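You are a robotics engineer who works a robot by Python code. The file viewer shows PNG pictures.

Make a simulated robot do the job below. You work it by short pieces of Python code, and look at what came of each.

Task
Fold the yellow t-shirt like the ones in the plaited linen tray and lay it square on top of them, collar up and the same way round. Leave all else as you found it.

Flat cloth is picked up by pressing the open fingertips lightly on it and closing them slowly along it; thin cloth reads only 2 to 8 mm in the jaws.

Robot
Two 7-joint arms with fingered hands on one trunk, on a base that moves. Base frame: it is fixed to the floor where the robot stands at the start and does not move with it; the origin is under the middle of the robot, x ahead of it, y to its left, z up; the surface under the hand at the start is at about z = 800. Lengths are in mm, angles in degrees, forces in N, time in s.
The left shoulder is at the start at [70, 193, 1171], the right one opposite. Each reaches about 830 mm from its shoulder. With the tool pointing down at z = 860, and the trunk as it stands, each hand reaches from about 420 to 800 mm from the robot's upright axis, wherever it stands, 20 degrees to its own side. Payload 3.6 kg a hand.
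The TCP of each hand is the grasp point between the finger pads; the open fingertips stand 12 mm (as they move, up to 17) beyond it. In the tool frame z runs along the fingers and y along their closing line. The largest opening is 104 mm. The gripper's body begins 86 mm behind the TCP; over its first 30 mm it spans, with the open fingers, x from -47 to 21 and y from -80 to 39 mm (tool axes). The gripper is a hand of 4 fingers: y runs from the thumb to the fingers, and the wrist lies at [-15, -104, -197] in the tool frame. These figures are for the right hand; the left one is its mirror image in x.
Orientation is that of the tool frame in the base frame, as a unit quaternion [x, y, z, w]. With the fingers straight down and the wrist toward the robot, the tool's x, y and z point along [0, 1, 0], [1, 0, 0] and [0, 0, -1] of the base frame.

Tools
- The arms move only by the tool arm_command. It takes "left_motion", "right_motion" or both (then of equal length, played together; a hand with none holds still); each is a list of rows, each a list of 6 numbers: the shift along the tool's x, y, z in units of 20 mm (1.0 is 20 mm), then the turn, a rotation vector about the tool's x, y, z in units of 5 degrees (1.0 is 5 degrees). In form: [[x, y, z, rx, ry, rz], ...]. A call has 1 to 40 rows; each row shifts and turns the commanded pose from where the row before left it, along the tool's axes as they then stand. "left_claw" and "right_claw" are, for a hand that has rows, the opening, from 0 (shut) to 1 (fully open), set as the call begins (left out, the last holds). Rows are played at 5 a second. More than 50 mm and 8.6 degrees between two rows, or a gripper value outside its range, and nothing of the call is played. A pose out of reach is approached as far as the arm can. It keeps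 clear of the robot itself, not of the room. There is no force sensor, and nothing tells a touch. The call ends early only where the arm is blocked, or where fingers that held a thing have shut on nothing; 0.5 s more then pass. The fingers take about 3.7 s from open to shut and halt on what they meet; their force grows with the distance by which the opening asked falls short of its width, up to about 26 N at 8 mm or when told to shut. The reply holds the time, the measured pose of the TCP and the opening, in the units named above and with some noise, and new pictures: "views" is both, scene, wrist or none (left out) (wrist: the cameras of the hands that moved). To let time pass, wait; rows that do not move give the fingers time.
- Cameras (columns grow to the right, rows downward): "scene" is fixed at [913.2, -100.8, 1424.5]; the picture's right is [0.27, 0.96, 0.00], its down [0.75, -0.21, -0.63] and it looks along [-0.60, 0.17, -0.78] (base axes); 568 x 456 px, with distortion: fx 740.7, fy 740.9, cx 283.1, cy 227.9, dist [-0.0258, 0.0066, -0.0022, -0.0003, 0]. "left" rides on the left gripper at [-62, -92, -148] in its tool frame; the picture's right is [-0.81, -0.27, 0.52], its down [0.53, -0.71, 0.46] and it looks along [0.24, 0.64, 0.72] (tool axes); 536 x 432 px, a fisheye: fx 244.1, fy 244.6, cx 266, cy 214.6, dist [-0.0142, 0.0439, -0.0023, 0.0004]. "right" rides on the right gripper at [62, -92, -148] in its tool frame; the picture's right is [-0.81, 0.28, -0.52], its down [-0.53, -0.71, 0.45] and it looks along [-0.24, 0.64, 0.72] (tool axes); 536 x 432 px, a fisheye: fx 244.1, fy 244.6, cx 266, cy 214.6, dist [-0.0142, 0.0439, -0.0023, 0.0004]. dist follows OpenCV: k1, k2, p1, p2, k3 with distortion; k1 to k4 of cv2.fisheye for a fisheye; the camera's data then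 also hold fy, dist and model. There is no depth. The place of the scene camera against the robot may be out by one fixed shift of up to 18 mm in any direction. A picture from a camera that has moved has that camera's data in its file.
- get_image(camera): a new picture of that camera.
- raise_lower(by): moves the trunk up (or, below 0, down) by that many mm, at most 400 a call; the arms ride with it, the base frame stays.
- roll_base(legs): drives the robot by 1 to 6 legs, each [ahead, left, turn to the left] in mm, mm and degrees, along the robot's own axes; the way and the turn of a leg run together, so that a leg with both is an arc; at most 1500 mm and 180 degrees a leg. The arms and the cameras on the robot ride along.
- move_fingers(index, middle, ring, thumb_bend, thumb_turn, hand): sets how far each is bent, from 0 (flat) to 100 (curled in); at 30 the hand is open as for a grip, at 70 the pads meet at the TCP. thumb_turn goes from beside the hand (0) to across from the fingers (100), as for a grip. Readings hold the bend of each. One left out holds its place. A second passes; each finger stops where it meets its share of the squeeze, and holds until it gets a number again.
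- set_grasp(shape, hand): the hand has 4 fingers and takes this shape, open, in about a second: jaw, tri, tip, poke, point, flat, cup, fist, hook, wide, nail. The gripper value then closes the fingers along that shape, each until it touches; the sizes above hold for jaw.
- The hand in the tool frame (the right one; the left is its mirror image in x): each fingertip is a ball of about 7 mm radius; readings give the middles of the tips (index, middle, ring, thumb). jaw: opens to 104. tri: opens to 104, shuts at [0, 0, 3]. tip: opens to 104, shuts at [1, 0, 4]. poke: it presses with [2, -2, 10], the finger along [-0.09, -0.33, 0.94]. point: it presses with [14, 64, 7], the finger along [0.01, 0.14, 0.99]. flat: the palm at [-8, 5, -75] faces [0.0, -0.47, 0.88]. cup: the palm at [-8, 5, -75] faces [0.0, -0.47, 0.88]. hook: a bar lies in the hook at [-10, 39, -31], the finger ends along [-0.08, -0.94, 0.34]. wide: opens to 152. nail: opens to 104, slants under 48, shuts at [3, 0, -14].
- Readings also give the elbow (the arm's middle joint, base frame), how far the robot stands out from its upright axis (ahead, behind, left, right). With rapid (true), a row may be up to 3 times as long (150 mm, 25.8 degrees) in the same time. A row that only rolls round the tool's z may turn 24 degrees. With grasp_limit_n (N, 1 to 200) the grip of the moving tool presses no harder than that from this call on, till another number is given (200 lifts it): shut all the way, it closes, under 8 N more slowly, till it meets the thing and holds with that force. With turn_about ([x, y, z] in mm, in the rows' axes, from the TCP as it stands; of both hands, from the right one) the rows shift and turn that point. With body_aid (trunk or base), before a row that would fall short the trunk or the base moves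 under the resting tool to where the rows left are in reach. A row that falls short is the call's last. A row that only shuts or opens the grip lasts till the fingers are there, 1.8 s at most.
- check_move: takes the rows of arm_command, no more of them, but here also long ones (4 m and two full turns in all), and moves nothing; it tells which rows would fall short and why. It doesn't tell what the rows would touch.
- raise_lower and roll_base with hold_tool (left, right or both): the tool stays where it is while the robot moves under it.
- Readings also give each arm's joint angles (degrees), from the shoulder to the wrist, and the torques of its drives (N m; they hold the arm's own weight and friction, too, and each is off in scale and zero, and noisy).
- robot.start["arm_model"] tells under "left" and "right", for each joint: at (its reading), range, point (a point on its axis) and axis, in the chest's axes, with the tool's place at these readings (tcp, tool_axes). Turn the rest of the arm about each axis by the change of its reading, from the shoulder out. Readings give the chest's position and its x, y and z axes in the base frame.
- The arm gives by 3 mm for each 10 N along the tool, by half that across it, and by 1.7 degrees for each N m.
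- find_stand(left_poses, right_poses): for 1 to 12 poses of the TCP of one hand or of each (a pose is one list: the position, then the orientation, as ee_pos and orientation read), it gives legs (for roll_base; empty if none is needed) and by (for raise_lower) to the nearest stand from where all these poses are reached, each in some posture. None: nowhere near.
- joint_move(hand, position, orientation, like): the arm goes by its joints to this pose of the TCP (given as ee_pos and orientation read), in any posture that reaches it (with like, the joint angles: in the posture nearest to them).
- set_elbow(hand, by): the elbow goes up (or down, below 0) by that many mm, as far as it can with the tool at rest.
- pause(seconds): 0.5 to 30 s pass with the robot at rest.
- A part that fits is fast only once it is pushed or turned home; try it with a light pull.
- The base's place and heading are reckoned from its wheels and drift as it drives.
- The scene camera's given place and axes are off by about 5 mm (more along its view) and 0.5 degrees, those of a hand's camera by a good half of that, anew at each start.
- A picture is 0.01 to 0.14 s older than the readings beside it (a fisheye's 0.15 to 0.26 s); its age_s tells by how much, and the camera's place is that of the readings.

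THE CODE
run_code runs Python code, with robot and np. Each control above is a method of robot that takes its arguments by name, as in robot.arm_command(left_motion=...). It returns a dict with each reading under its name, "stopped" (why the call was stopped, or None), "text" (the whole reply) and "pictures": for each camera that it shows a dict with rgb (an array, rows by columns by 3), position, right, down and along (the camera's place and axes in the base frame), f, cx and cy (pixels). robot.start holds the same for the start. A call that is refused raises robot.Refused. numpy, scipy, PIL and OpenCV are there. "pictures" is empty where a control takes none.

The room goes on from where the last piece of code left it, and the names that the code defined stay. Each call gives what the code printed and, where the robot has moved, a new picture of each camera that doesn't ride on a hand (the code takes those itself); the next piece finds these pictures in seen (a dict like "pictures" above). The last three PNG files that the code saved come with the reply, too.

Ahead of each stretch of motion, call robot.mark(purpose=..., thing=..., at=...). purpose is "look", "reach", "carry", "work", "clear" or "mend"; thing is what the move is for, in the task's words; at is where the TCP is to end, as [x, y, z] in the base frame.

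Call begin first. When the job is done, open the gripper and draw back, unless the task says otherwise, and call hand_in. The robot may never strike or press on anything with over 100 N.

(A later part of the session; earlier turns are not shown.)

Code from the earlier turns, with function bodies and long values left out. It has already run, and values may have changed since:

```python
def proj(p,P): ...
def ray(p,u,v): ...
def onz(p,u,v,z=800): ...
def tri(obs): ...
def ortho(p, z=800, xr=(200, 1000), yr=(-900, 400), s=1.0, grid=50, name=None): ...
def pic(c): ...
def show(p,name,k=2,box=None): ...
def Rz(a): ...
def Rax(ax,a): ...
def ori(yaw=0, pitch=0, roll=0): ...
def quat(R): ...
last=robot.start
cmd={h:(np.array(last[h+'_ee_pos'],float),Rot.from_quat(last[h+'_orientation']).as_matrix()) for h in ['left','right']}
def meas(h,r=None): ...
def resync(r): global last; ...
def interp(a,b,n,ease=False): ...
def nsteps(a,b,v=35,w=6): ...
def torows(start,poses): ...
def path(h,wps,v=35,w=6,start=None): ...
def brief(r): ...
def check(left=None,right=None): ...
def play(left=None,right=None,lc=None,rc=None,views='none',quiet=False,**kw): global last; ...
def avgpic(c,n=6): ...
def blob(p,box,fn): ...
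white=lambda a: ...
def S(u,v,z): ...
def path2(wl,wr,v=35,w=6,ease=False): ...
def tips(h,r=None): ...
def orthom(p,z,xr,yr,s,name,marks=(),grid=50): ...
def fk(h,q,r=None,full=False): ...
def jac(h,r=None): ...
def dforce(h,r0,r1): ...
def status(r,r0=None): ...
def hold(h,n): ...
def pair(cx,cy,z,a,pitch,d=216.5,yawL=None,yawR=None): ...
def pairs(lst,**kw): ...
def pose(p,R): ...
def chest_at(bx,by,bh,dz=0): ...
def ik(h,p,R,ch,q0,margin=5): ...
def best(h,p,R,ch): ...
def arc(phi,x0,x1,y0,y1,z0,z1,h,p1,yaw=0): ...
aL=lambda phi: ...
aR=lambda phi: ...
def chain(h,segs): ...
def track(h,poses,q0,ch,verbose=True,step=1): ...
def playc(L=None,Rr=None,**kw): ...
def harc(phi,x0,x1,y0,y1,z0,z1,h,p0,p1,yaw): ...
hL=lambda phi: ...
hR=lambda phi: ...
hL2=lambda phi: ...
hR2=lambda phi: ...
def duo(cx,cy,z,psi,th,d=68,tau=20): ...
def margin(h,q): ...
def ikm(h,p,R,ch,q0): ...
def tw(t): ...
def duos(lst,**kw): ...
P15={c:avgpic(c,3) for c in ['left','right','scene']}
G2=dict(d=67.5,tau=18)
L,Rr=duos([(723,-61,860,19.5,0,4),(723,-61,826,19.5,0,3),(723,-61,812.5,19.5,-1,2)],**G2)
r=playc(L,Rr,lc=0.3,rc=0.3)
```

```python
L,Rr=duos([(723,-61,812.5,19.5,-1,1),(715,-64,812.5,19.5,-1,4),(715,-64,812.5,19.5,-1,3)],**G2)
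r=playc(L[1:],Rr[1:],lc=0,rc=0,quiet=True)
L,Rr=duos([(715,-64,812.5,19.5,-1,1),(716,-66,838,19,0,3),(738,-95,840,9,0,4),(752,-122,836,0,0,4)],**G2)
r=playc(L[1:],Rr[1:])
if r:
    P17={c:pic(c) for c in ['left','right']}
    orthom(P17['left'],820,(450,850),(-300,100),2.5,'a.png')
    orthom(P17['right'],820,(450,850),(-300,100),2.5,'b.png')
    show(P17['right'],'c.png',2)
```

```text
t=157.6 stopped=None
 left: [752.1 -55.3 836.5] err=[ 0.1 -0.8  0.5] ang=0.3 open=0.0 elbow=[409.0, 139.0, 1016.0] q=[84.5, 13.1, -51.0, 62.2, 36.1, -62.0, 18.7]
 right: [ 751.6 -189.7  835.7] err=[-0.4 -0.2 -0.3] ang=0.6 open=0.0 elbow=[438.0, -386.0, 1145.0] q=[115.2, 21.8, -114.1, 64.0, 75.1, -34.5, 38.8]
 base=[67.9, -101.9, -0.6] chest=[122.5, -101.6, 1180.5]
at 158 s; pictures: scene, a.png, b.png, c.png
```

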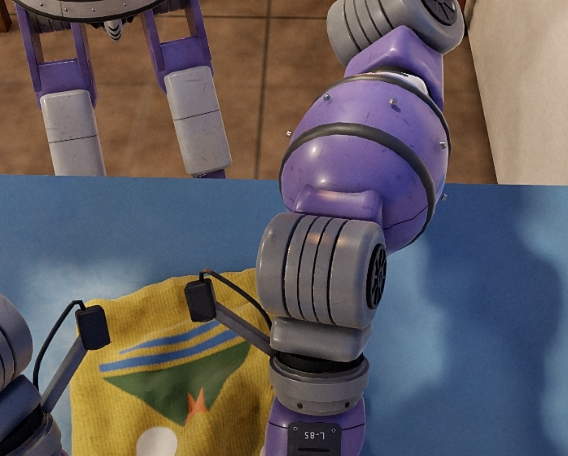

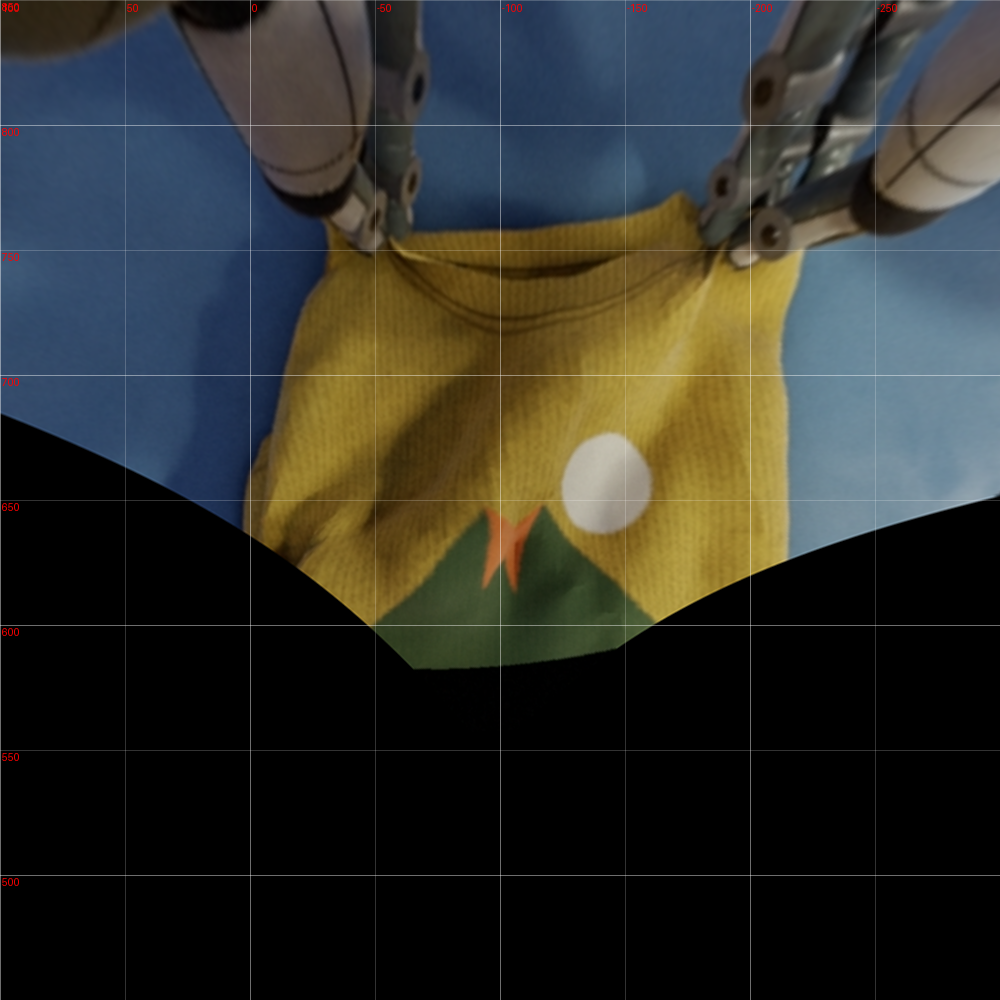

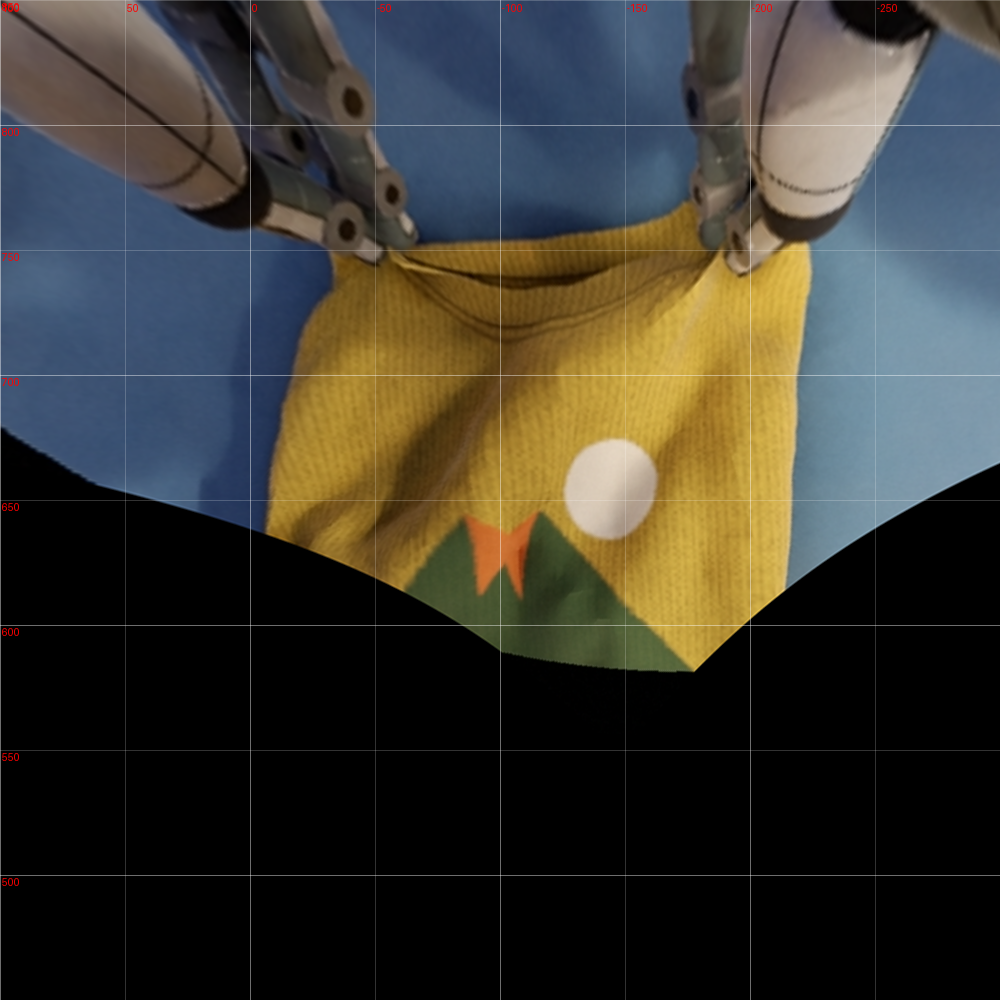

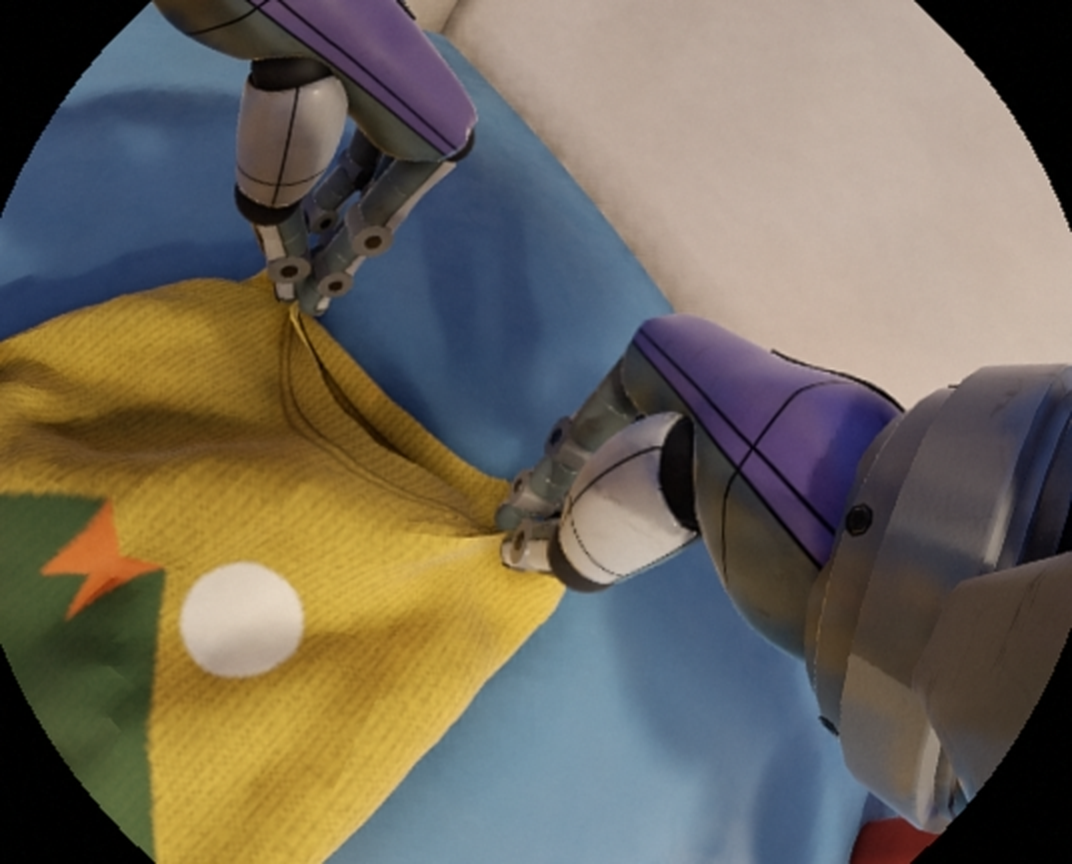

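```python
L,Rr=duos([(752,-122,836,0,0,1),(758,-128,822,-4,0,2),(760,-148,821,-8,0,3)],**G2)
r=playc(L[1:],Rr[1:],quiet=True)
L=chain('left',[((770,-80,824),ori(-26),3),((765,-70,850),ori(-22),2),((745,-30,890),ori(-12),3)])
Rr=chain('right',[((751,-215,824),ori(10),3),((748,-220,850),ori(10),2),((735,-240,890),ori(10),3)])
r=playc(L,Rr,lc=0.35,rc=0.35)
if r:
    P17={c:avgpic(c,2) for c in ['left','right']}
    orthom(P17['left'],815,(450,850),(-300,100),2.5,'a.png')
    orthom(P17['right'],815,(450,850),(-300,100),2.5,'b.png')
```

```text
t=161.4 stopped=None
 left: [744.8 -30.1 890.4] err=[-0.2 -0.1  0.4] ang=0.2 open=36.5 elbow=[410.0, 166.0, 1031.0] q=[86.8, 18.2, -50.5, 72.5, 35.5, -71.5, 27.3]
 right: [ 734.7 -239.8  889.5] err=[-0.3  0.2 -0.5] ang=0.4 open=36.5 elbow=[418.0, -436.0, 1187.0] q=[123.6, 31.6, -116.0, 78.0, 69.9, -40.9, 51.5]
 base=[67.9, -101.9, -0.6] chest=[122.6, -101.6, 1181.2]
at 161 s; pictures: scene, a.png, b.png
```

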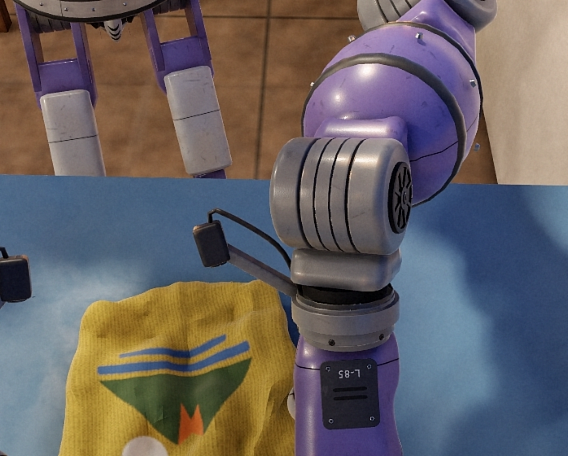

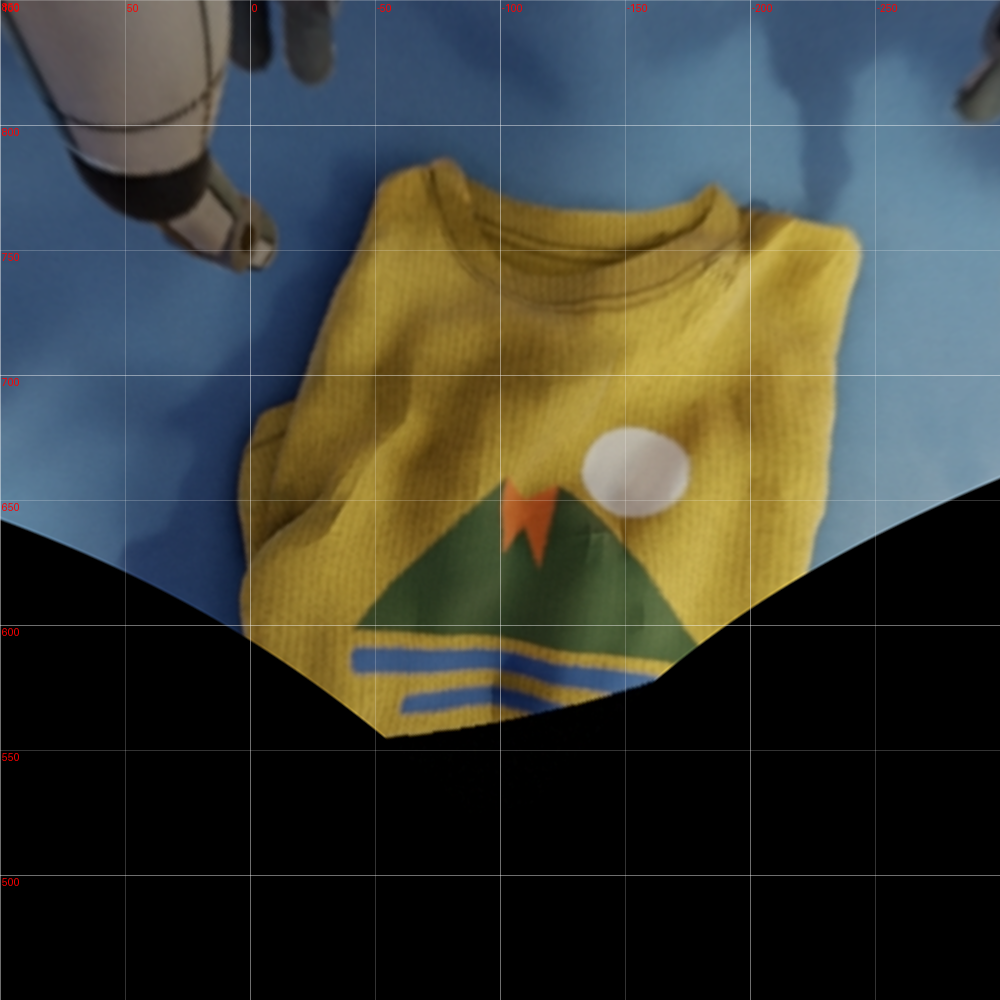

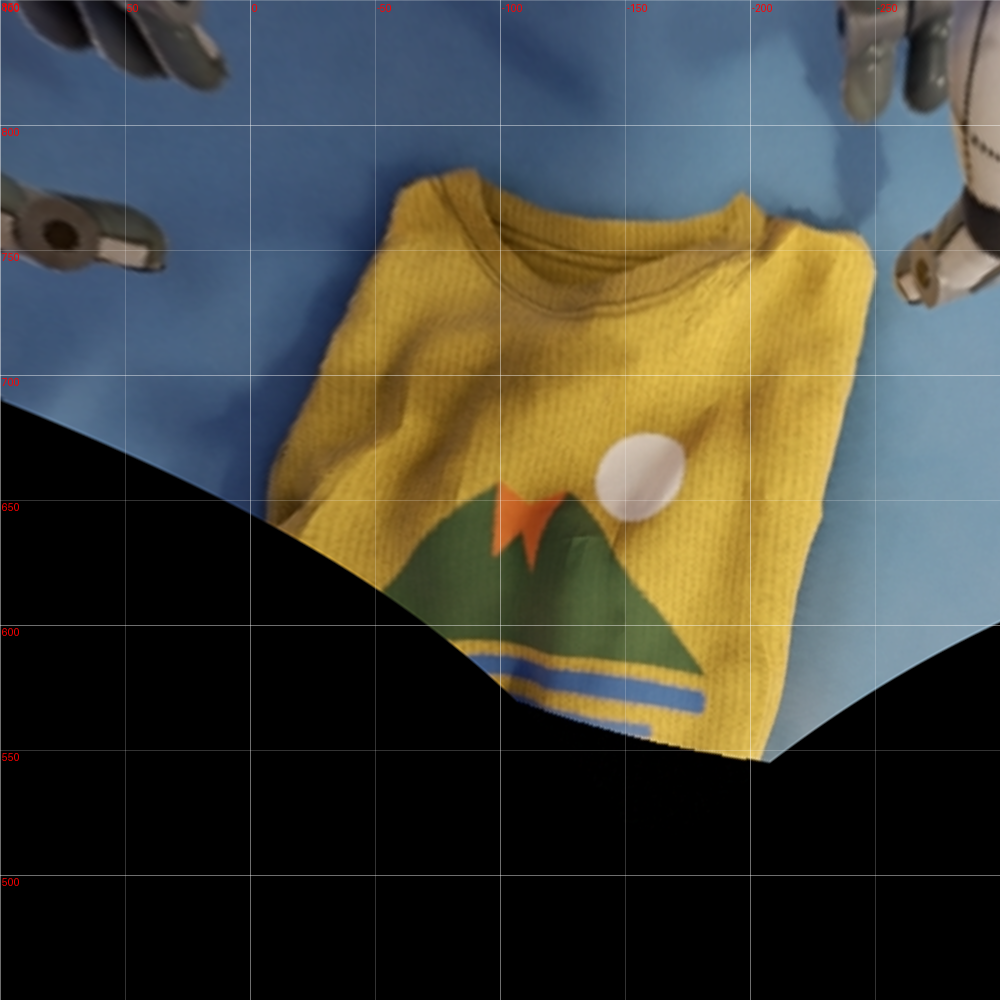

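```python
robot.mark(purpose='reach',thing='yellow t-shirt, shoulder corners',at=[735,-223,812])
G3=dict(d=78.5,tau=10)
L,Rr=duos([(743.5,-145,855,-6.2,0,3),(743.5,-145,826,-6.2,0,2),(743.5,-145,812,-6.2,-1,2)],**G3)
print(L[-1][0],Rr[-1][0])
r=playc(L,Rr,lc=0.39,rc=0.39)
if r:
    status(r)
    P18={c:pic(c) for c in ['left','right']}
    show(P18['left'],'b.png',3,box=(180,60,480,360));show(P18['right'],'c.png',3,box=(56,60,356,360))
```

```text
[751.97794942 -66.95914933 812.        ] [ 735.02205058 -223.04085067  812.        ]
t=163.2 stopped=None
 left: [751.2 -68.3 814.6] err=[-0.8 -1.3  2.6] ang=0.3 open=40.3 elbow=[410.0, 122.0, 1014.0] q=[84.3, 10.2, -52.8, 57.6, 34.0, -59.8, 21.4]
 right: [ 734.3 -223.2  814. ] err=[-0.7 -0.2  2. ] ang=0.3 open=39.9 elbow=[432.0, -404.0, 1143.0] q=[115.1, 25.1, -117.4, 70.9, 60.6, -39.4, 65.1]
 base=[67.9, -101.9, -0.6] chest=[121.6, -101.4, 1180.4]
  left [751.2 -68.3 814.6] err [-0.8 -1.3  2.6] open 40.3 tipz [810.3 810.2 814.1 812.5] F 
  right [ 734.3 -223.2  814. ] err [-0.7 -0.2  2. ] open 39.9 tipz [809.7 809.6 813.8 812.1] F
at 163 s; pictures: scene, b.png, c.png
```

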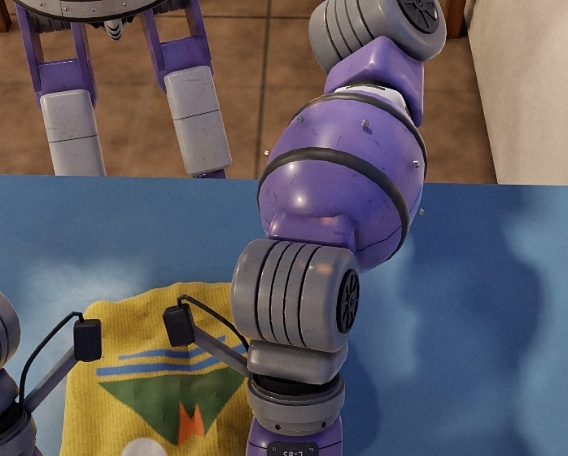

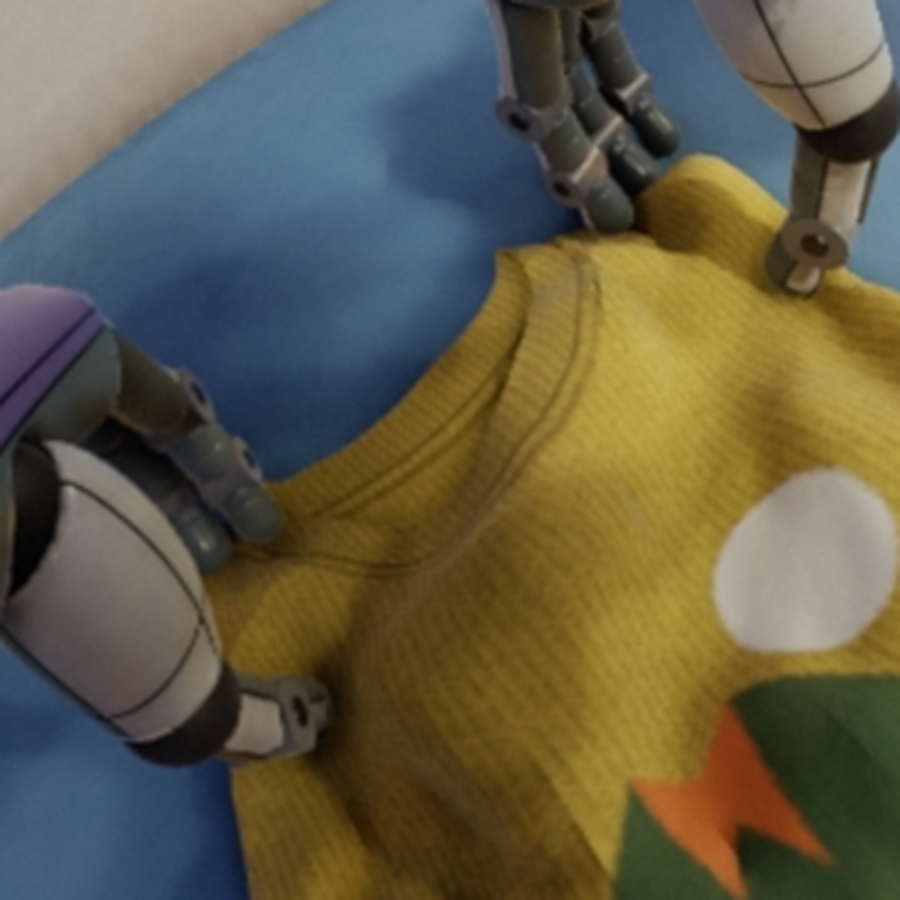

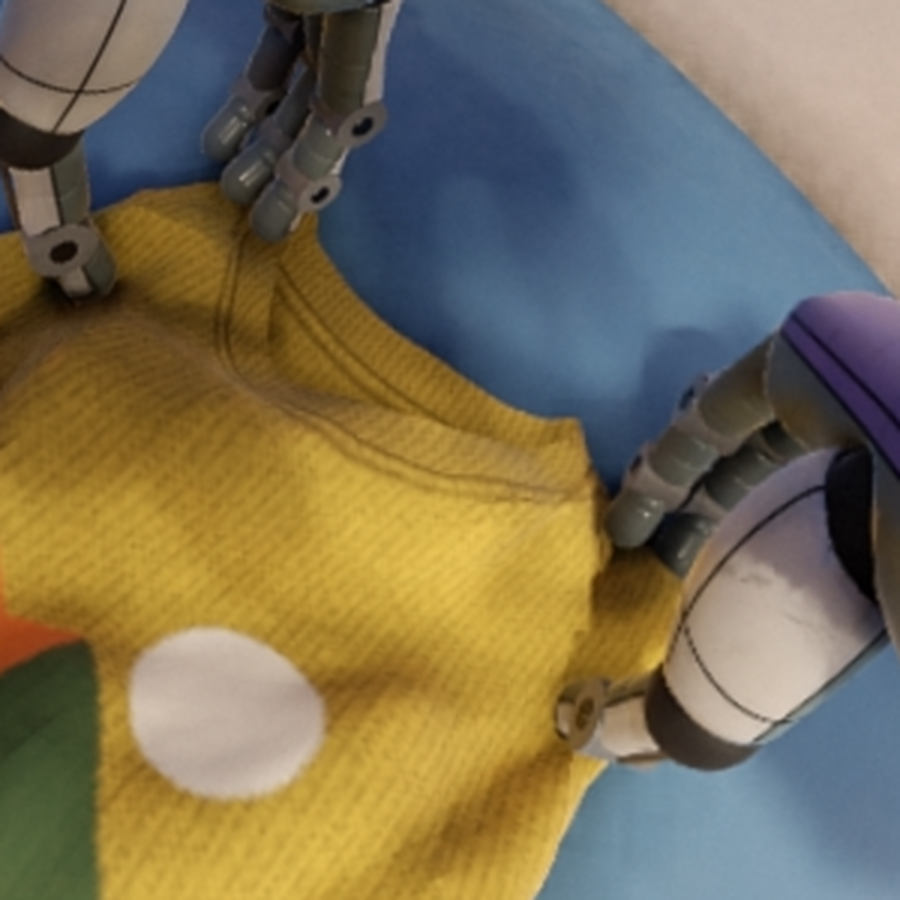

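```python
robot.mark(purpose='mend',thing='yellow t-shirt, lift by the shoulders so it hangs straight',at=[600,-140,1300])
L,Rr=duos([(743.5,-145,812,-6.2,-1,1),(737,-144.3,812,-6.2,-1,6),(737,-144.3,812,-6.2,-1,3)],**G3)
r=playc(L[1:],Rr[1:],lc=0,rc=0,quiet=True)
print(r['left_fingertips'],r['right_fingertips'],r['left_opening'],r['right_opening'])
L,Rr=duos([(737,-144.3,812,-6.2,-1,1),(732,-143,850,-6,3,3),(690,-125,950,-3,15,5),(610,-108,1040,0,28,6)],**G3)
r=playc(L[1:],Rr[1:])
if r:
    P18={c:pic(c) for c in ['left','right']}
    show(P18['left'],'b.png',2);show(P18['right'],'c.png',2)
```

```text
[[-5.7, 1.7, 3.6], [10.7, 0.9, 2.8], [26.7, 0.7, 0.2], [0.7, -12.1, 2.1]] [[6.0, 4.4, 3.7], [-12.0, 2.1, 5.7], [-28.1, 0.2, 0.6], [0.4, -14.8, 3.3]] 0.0 0.0
t=169.0 stopped=None
 left: [ 609.5  -29.3 1040.1] err=[-0.5  0.2  0.1] ang=0.2 open=0.0 elbow=[366.0, 242.0, 1013.0] q=[78.6, 32.8, -47.3, 131.6, 13.7, -92.3, 48.4]
 right: [ 610.  -186.4 1040.6] err=[0.  0.1 0.6] ang=0.4 open=0.0 elbow=[371.0, -493.0, 1240.0] q=[137.1, 44.3, -111.5, 131.6, 27.9, -72.4, 93.1]
 base=[67.9, -101.9, -0.6] chest=[122.5, -101.5, 1180.1]
at 169 s; pictures: scene, b.png, c.png
```

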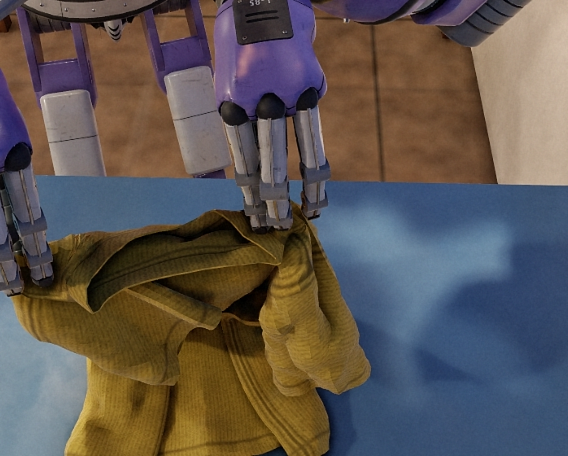

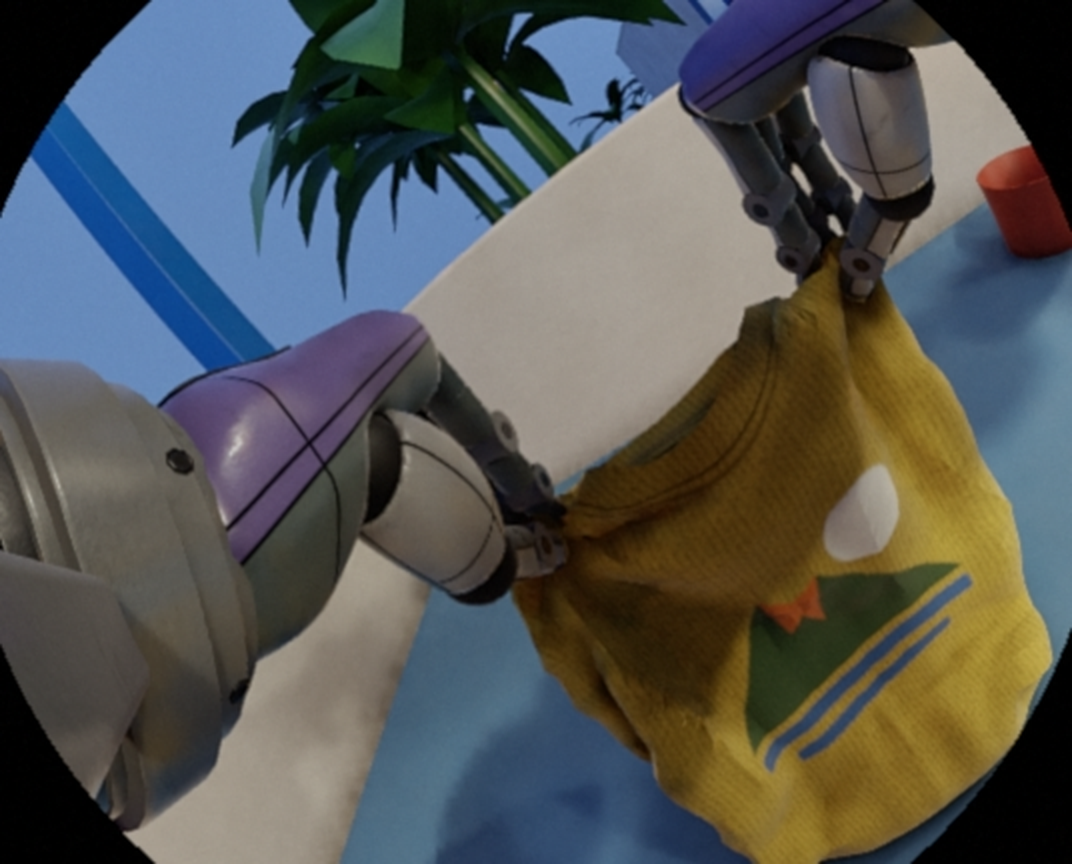

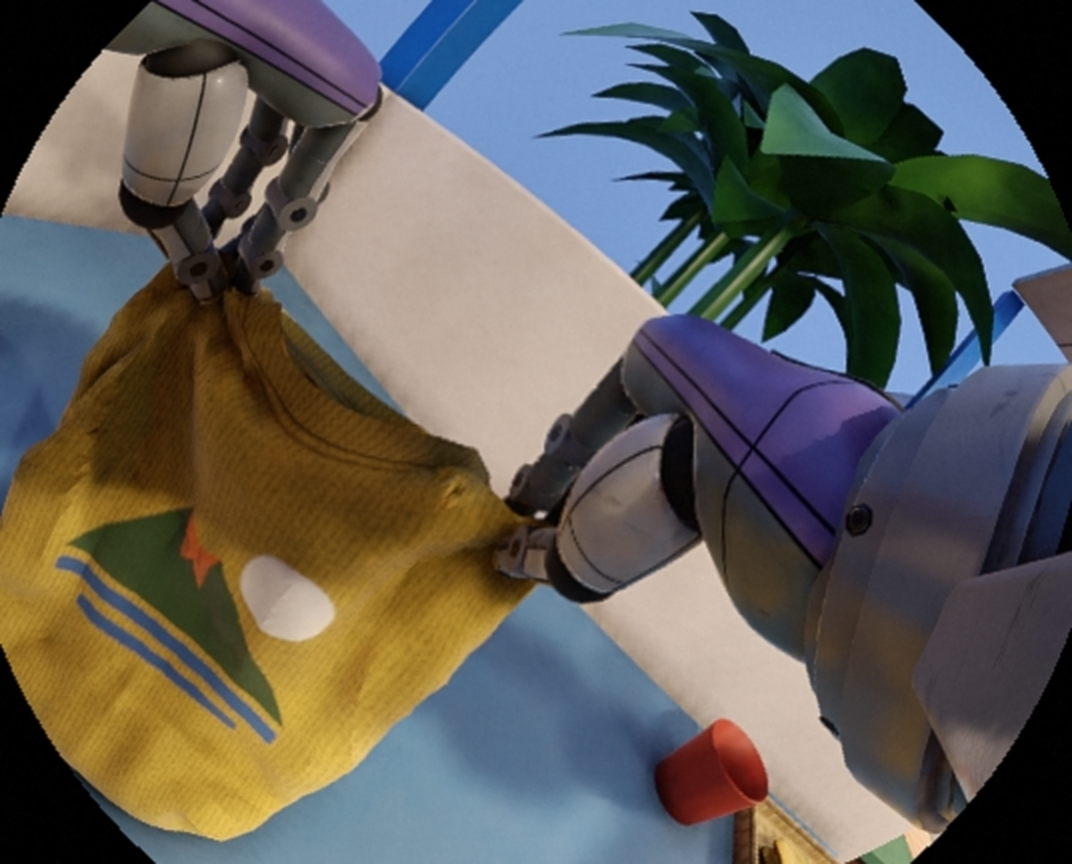

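```python
L,Rr=duos([(610,-108,1040,0,28,1),(600,-104,1120,0,42,5),(630,-102,1220,0,54,6),(680,-102,1310,0,62,6)],**G3)
r=playc(L[1:],Rr[1:])
if r:
    P19={c:pic(c) for c in ['left','right','scene']}
    show(P19['scene'],'a.png',2);show(P19['left'],'b.png',2);show(P19['right'],'c.png',2)
```

```text
t=174.8 stopped=None
 left: [ 680.   -23.3 1309.7] err=[ 0.   0.2 -0.3] ang=0.1 open=0.0 elbow=[422.0, 218.0, 1116.0] q=[102.5, 27.7, -41.4, 118.3, 6.9, -78.2, 39.3]
 right: [ 680.7 -180.2 1309.6] err=[ 0.7  0.3 -0.4] ang=0.2 open=0.0 elbow=[355.0, -482.0, 1299.9] q=[149.8, 42.0, -99.1, 117.9, 17.7, -68.1, 84.1]
 base=[67.9, -101.9, -0.6] chest=[122.4, -101.4, 1180.4]
at 175 s; pictures: scene, a.png, b.png, c.png
```

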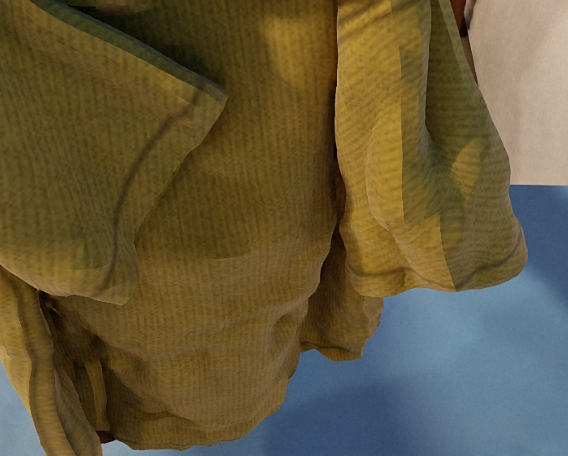

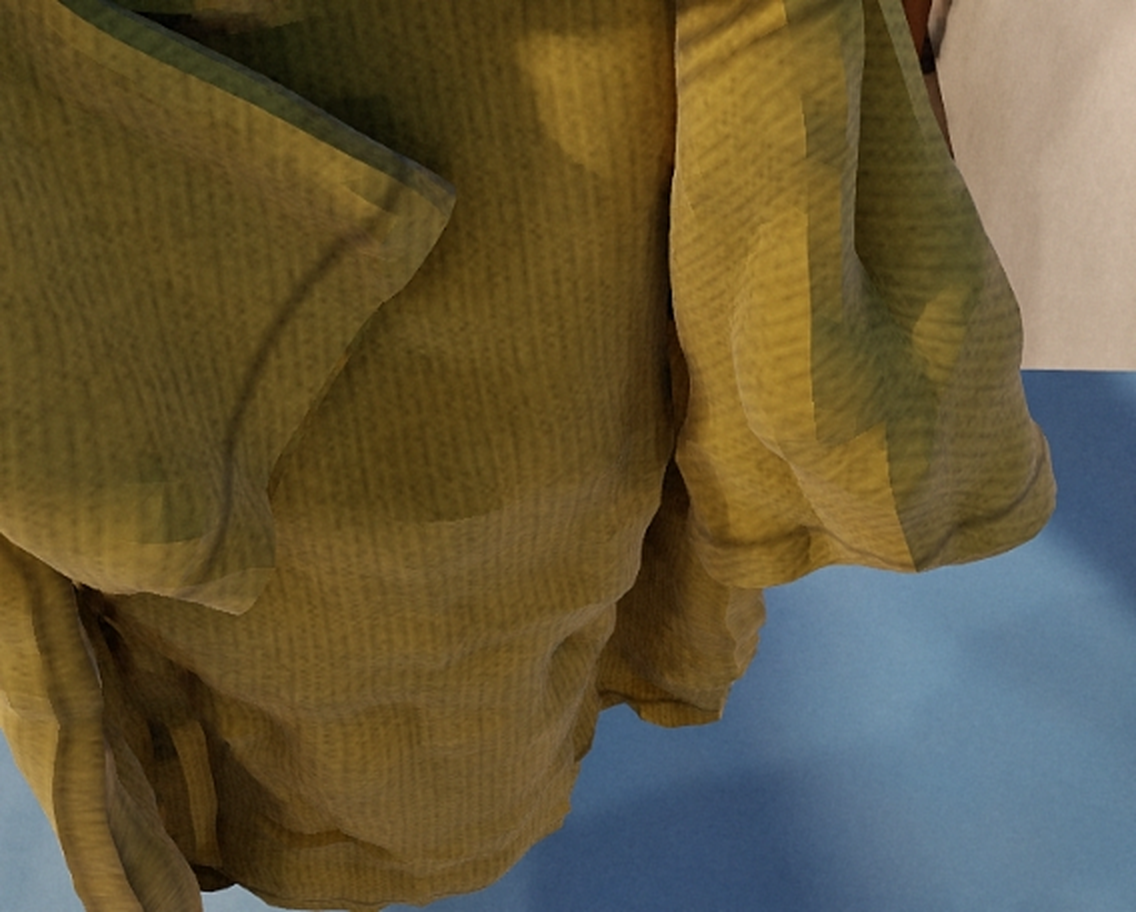

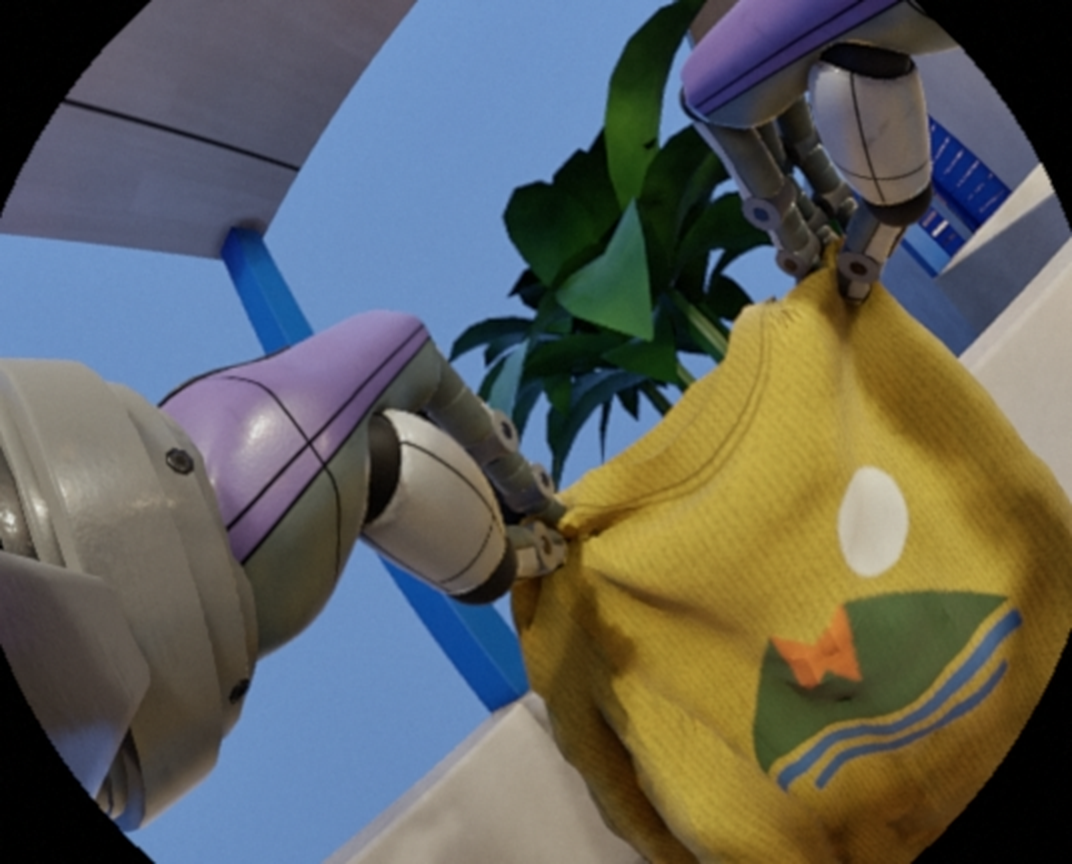

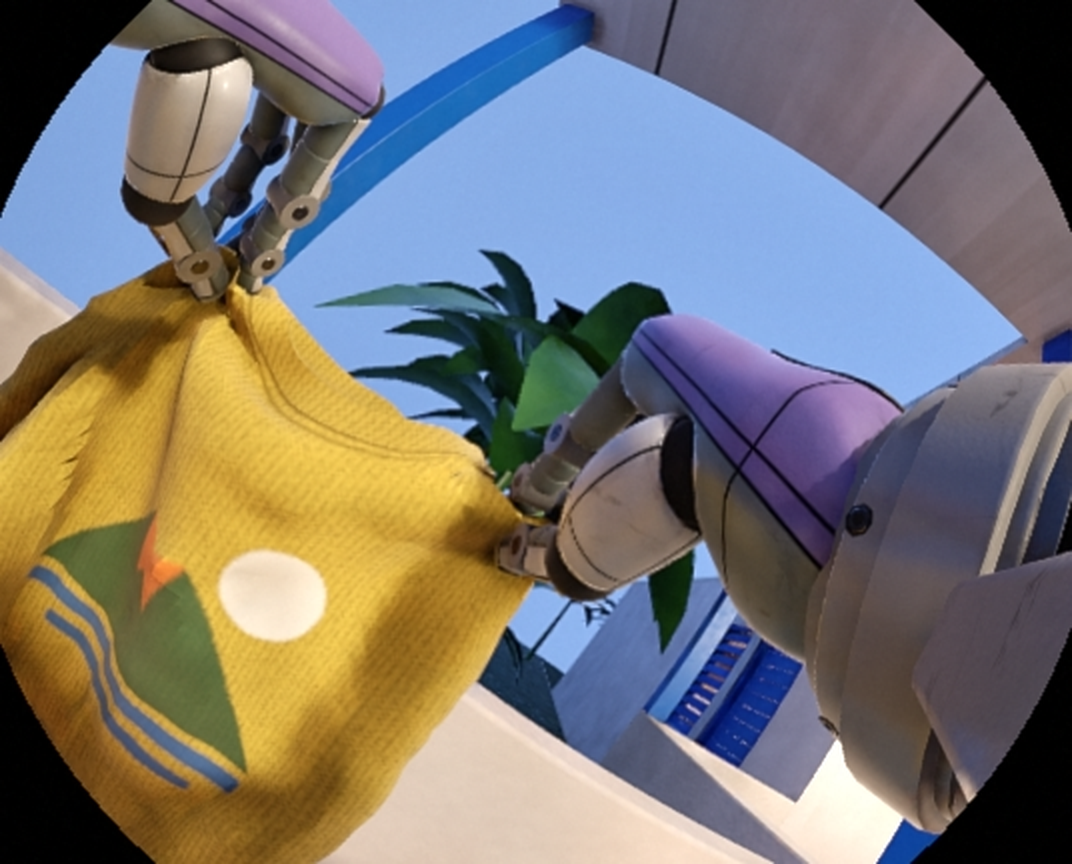

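```python
TA=-17.0
NN=np.array([np.cos(np.radians(TA)),np.sin(np.radians(TA))]);TT=np.array([-NN[1],NN[0]])
def W(n,t,z=None):
    p=n*NN+t*TT
    return p if z is None else np.r_[p,z]
def nt(p): return np.array([np.dot(p[:2],NN),np.dot(p[:2],TT)]+list(p[2:]))
def leg_to(n,t,h):
    bx,by,bh=last['robot x, y, heading'];d=W(n,t)-[bx,by];th=h-bh
    v=(Rz(-bh-th/2)@np.r_[d,0])[:2]/np.sinc(np.radians(th)/2/np.pi)
    return [float(v[0]),float(v[1]),float(th)]
robot.mark(purpose='mend',thing='yellow t-shirt, lay it face down to fold it anew',at=W(400,-18,830).round().tolist())
lg=leg_to(0,60,TA);print(lg)
r=robot.roll_base(legs=[lg]);resync(r);brief(r);print(r['stands out'])
print(nt(cmd['left'][0]),nt(cmd['right'][0]))
def duon(lst,**kw): return duos([(*W(n,t),z,TA+dpsi,th,k) for n,t,z,dpsi,th,k in lst],**kw)
L,Rr=duon([(700,60,1315,0,62,4),(872,60,1305,0,64,8),(868,60,1272,0,63,2),(815,60,1230,0,60,3),(600,60,1020,0,38,11),(450,60,872,0,14,8),(410,60,835,0,8,3)],**G3)
print(len(L),check(L,Rr))
```

```text
[-74.38590242987527, 150.21156685997536, -16.4]
t=177.9 stopped=None
 left: [ 627.   -42.7 1310.4] err=[0. 0. 0.] ang=0.0 open=0.0 elbow=[450.0, 263.0, 1117.0] q=[102.5, 27.7, -41.3, 118.3, 7.0, -78.1, 39.2]
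 right: [ 582.6 -193.9 1309.9] err=[0. 0. 0.] ang=0.0 open=0.0 elbow=[182.0, -388.0, 1299.0] q=[149.7, 42.0, -99.1, 117.8, 17.6, -68.0, 84.1]
 base=[20.4, 61.5, -16.9] chest=[70.5, 43.8, 1180.4]
[630.0, 260.0, 390.0, 450.0]
[ 612.08735378  142.48284578 1310.4       ] [ 613.83402437  -15.09173701 1309.9       ]
39 every row is in reach
left fingertips at the last pose, as now bent (base frame): [[431.0, 6.0, 831.0], [439.0, 19.0, 831.0], [444.0, 37.0, 835.0], [423.0, 18.0, 831.0]]
right fingertips at the last pose, as now bent (base frame): [[392.0, -133.0, 830.0], [389.0, -151.0, 830.0], [383.0, -166.0, 834.0], [376.0, -137.0, 830.0]]
at 178 s; pictures: scene
```

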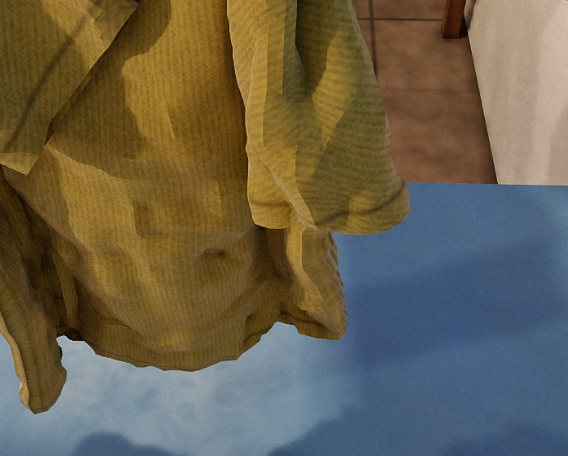

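```python
L,Rr=duon([(700,62,1312,0,62,4),(875,62,1295,0,64,9),(872,62,1262,0,63,2),(815,62,1218,0,60,4),(600,62,1008,0,38,14)],**G3)
r=playc(L,Rr,quiet=True)
L,Rr=duon([(600,62,1008,0,38,1),(455,62,866,0,18,10),(408,62,828,0,12,4)],**G3)
r=playc(L[1:],Rr[1:])
if r:
    P20={c:pic(c) for c in ['left','right','scene']}
    show(P20['left'],'b.png',2);show(P20['right'],'c.png',2)
```

```text
t=189.5 stopped=None
 left: [430.4  15.7 827.9] err=[-0.9  0.6 -0.1] ang=0.2 open=0.0 elbow=[282.0, 366.0, 928.0] q=[44.6, 38.9, -55.4, 137.6, -4.9, -84.2, 55.4]
 right: [ 385.2 -135.2  828.7] err=[-0.1 -0.1  0.7] ang=0.2 open=0.0 elbow=[201.0, -397.0, 1093.0] q=[102.8, 42.3, -117.2, 137.7, 4.7, -83.9, 101.7]
 base=[20.4, 61.6, -16.9] chest=[70.6, 44.0, 1179.8]
at 190 s; pictures: scene, b.png, c.png
```

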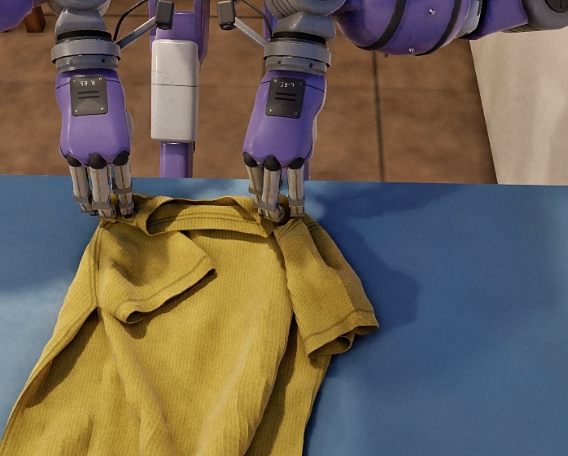

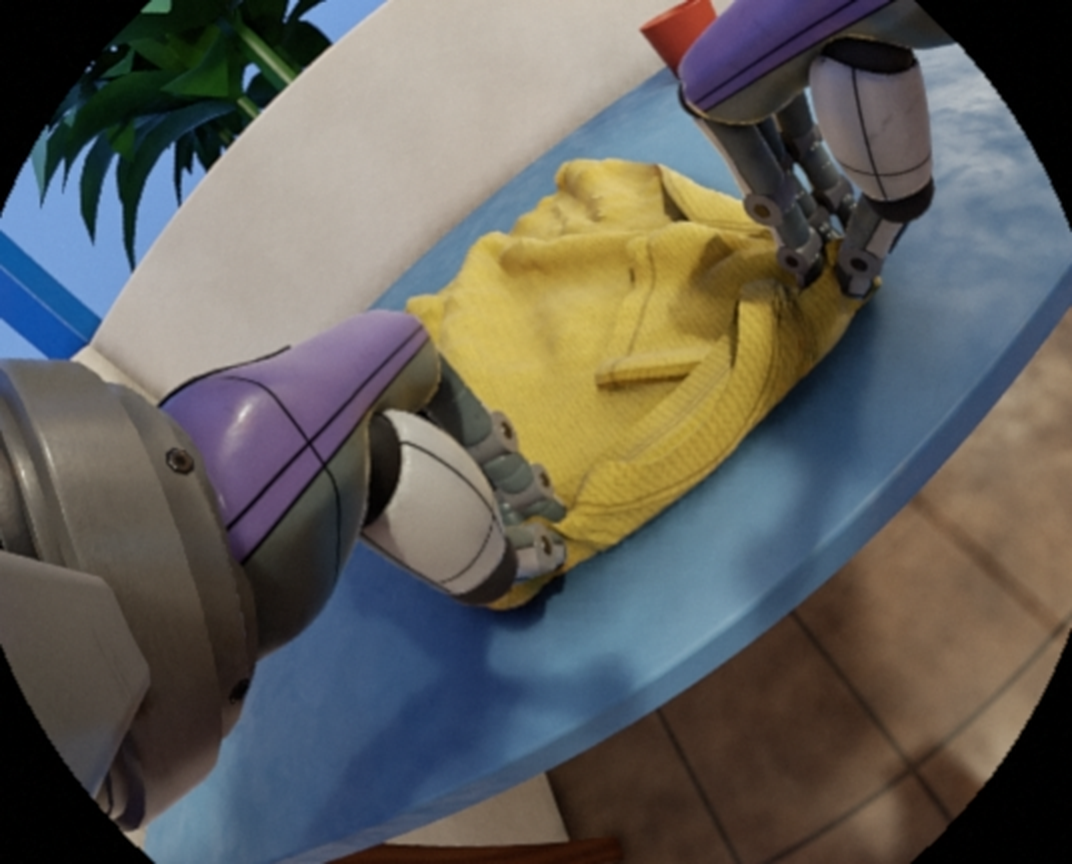

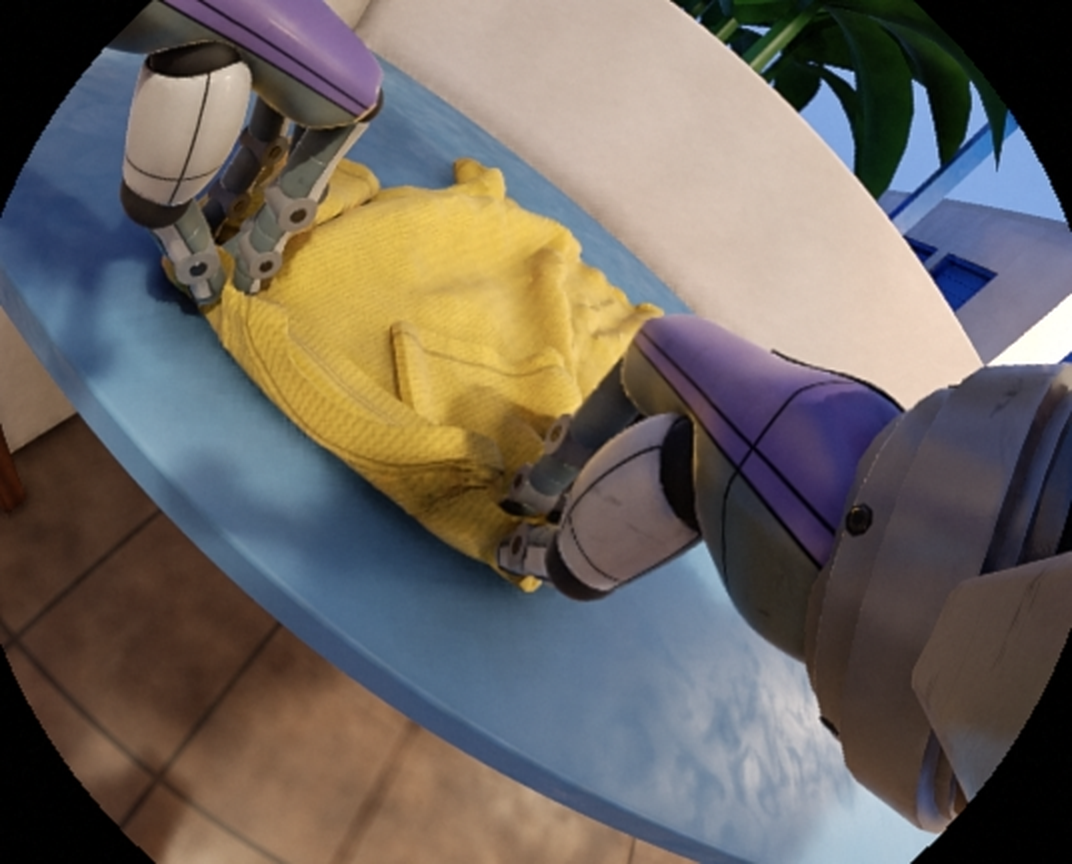

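```python
robot.mark(purpose='clear',thing='yellow t-shirt',at=W(600,-60,980).round().tolist())
L,Rr=duon([(408,62,828,0,12,1),(405,62,828,0,8,3),(372,62,826,0,-8,4),(385,62,870,0,-8,3),(470,62,930,0,-5,4)],**G3)
L=L[1:];Rr=Rr[1:]
L+=interp(L[-1],(W(600,200,1000),ori(TA,0)),6);Rr+=interp(Rr[-1],(W(600,-76,1000),ori(TA,0)),6)
r=playc(L,Rr,lc=0.33,rc=0.33)
def orthot(p,z,nr,tr,s,name,marks=(),grid=50):
    Q=Rz(-TA);q=dict(p)
    for k in ['position','right','down','along']: q[k]=Q@p[k]
    orthom(q,z,nr,tr,s,name,[nt(m) for m in marks],grid)
if r:
    P21={c:avgpic(c,2) for c in ['left','right','scene']}
    orthot(P21['left'],808,(330,950),(-250,370),1.7,'a.png')
    orthot(P21['right'],808,(330,950),(-250,370),1.7,'b.png')
    orthot(P21['scene'],808,(330,950),(-250,370),1.7,'c.png')
```

```text
t=194.2 stopped=None
 left: [ 632.2   16.3 1000. ] err=[-0.1  0.5  0. ] ang=0.2 open=34.6 elbow=[420.0, 267.0, 1031.0] q=[83.9, 26.2, -35.7, 101.1, 32.7, -100.9, 37.5]
 right: [ 551.1 -247.6 1000.7] err=[-0.5  0.5  0.7] ang=0.3 open=36.1 elbow=[211.0, -399.0, 1211.0] q=[127.9, 42.6, -98.8, 101.3, 63.8, -68.4, 65.4]
 base=[20.4, 61.6, -16.9] chest=[70.2, 44.2, 1181.5]
at 194 s; pictures: scene, a.png, b.png, c.png
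```

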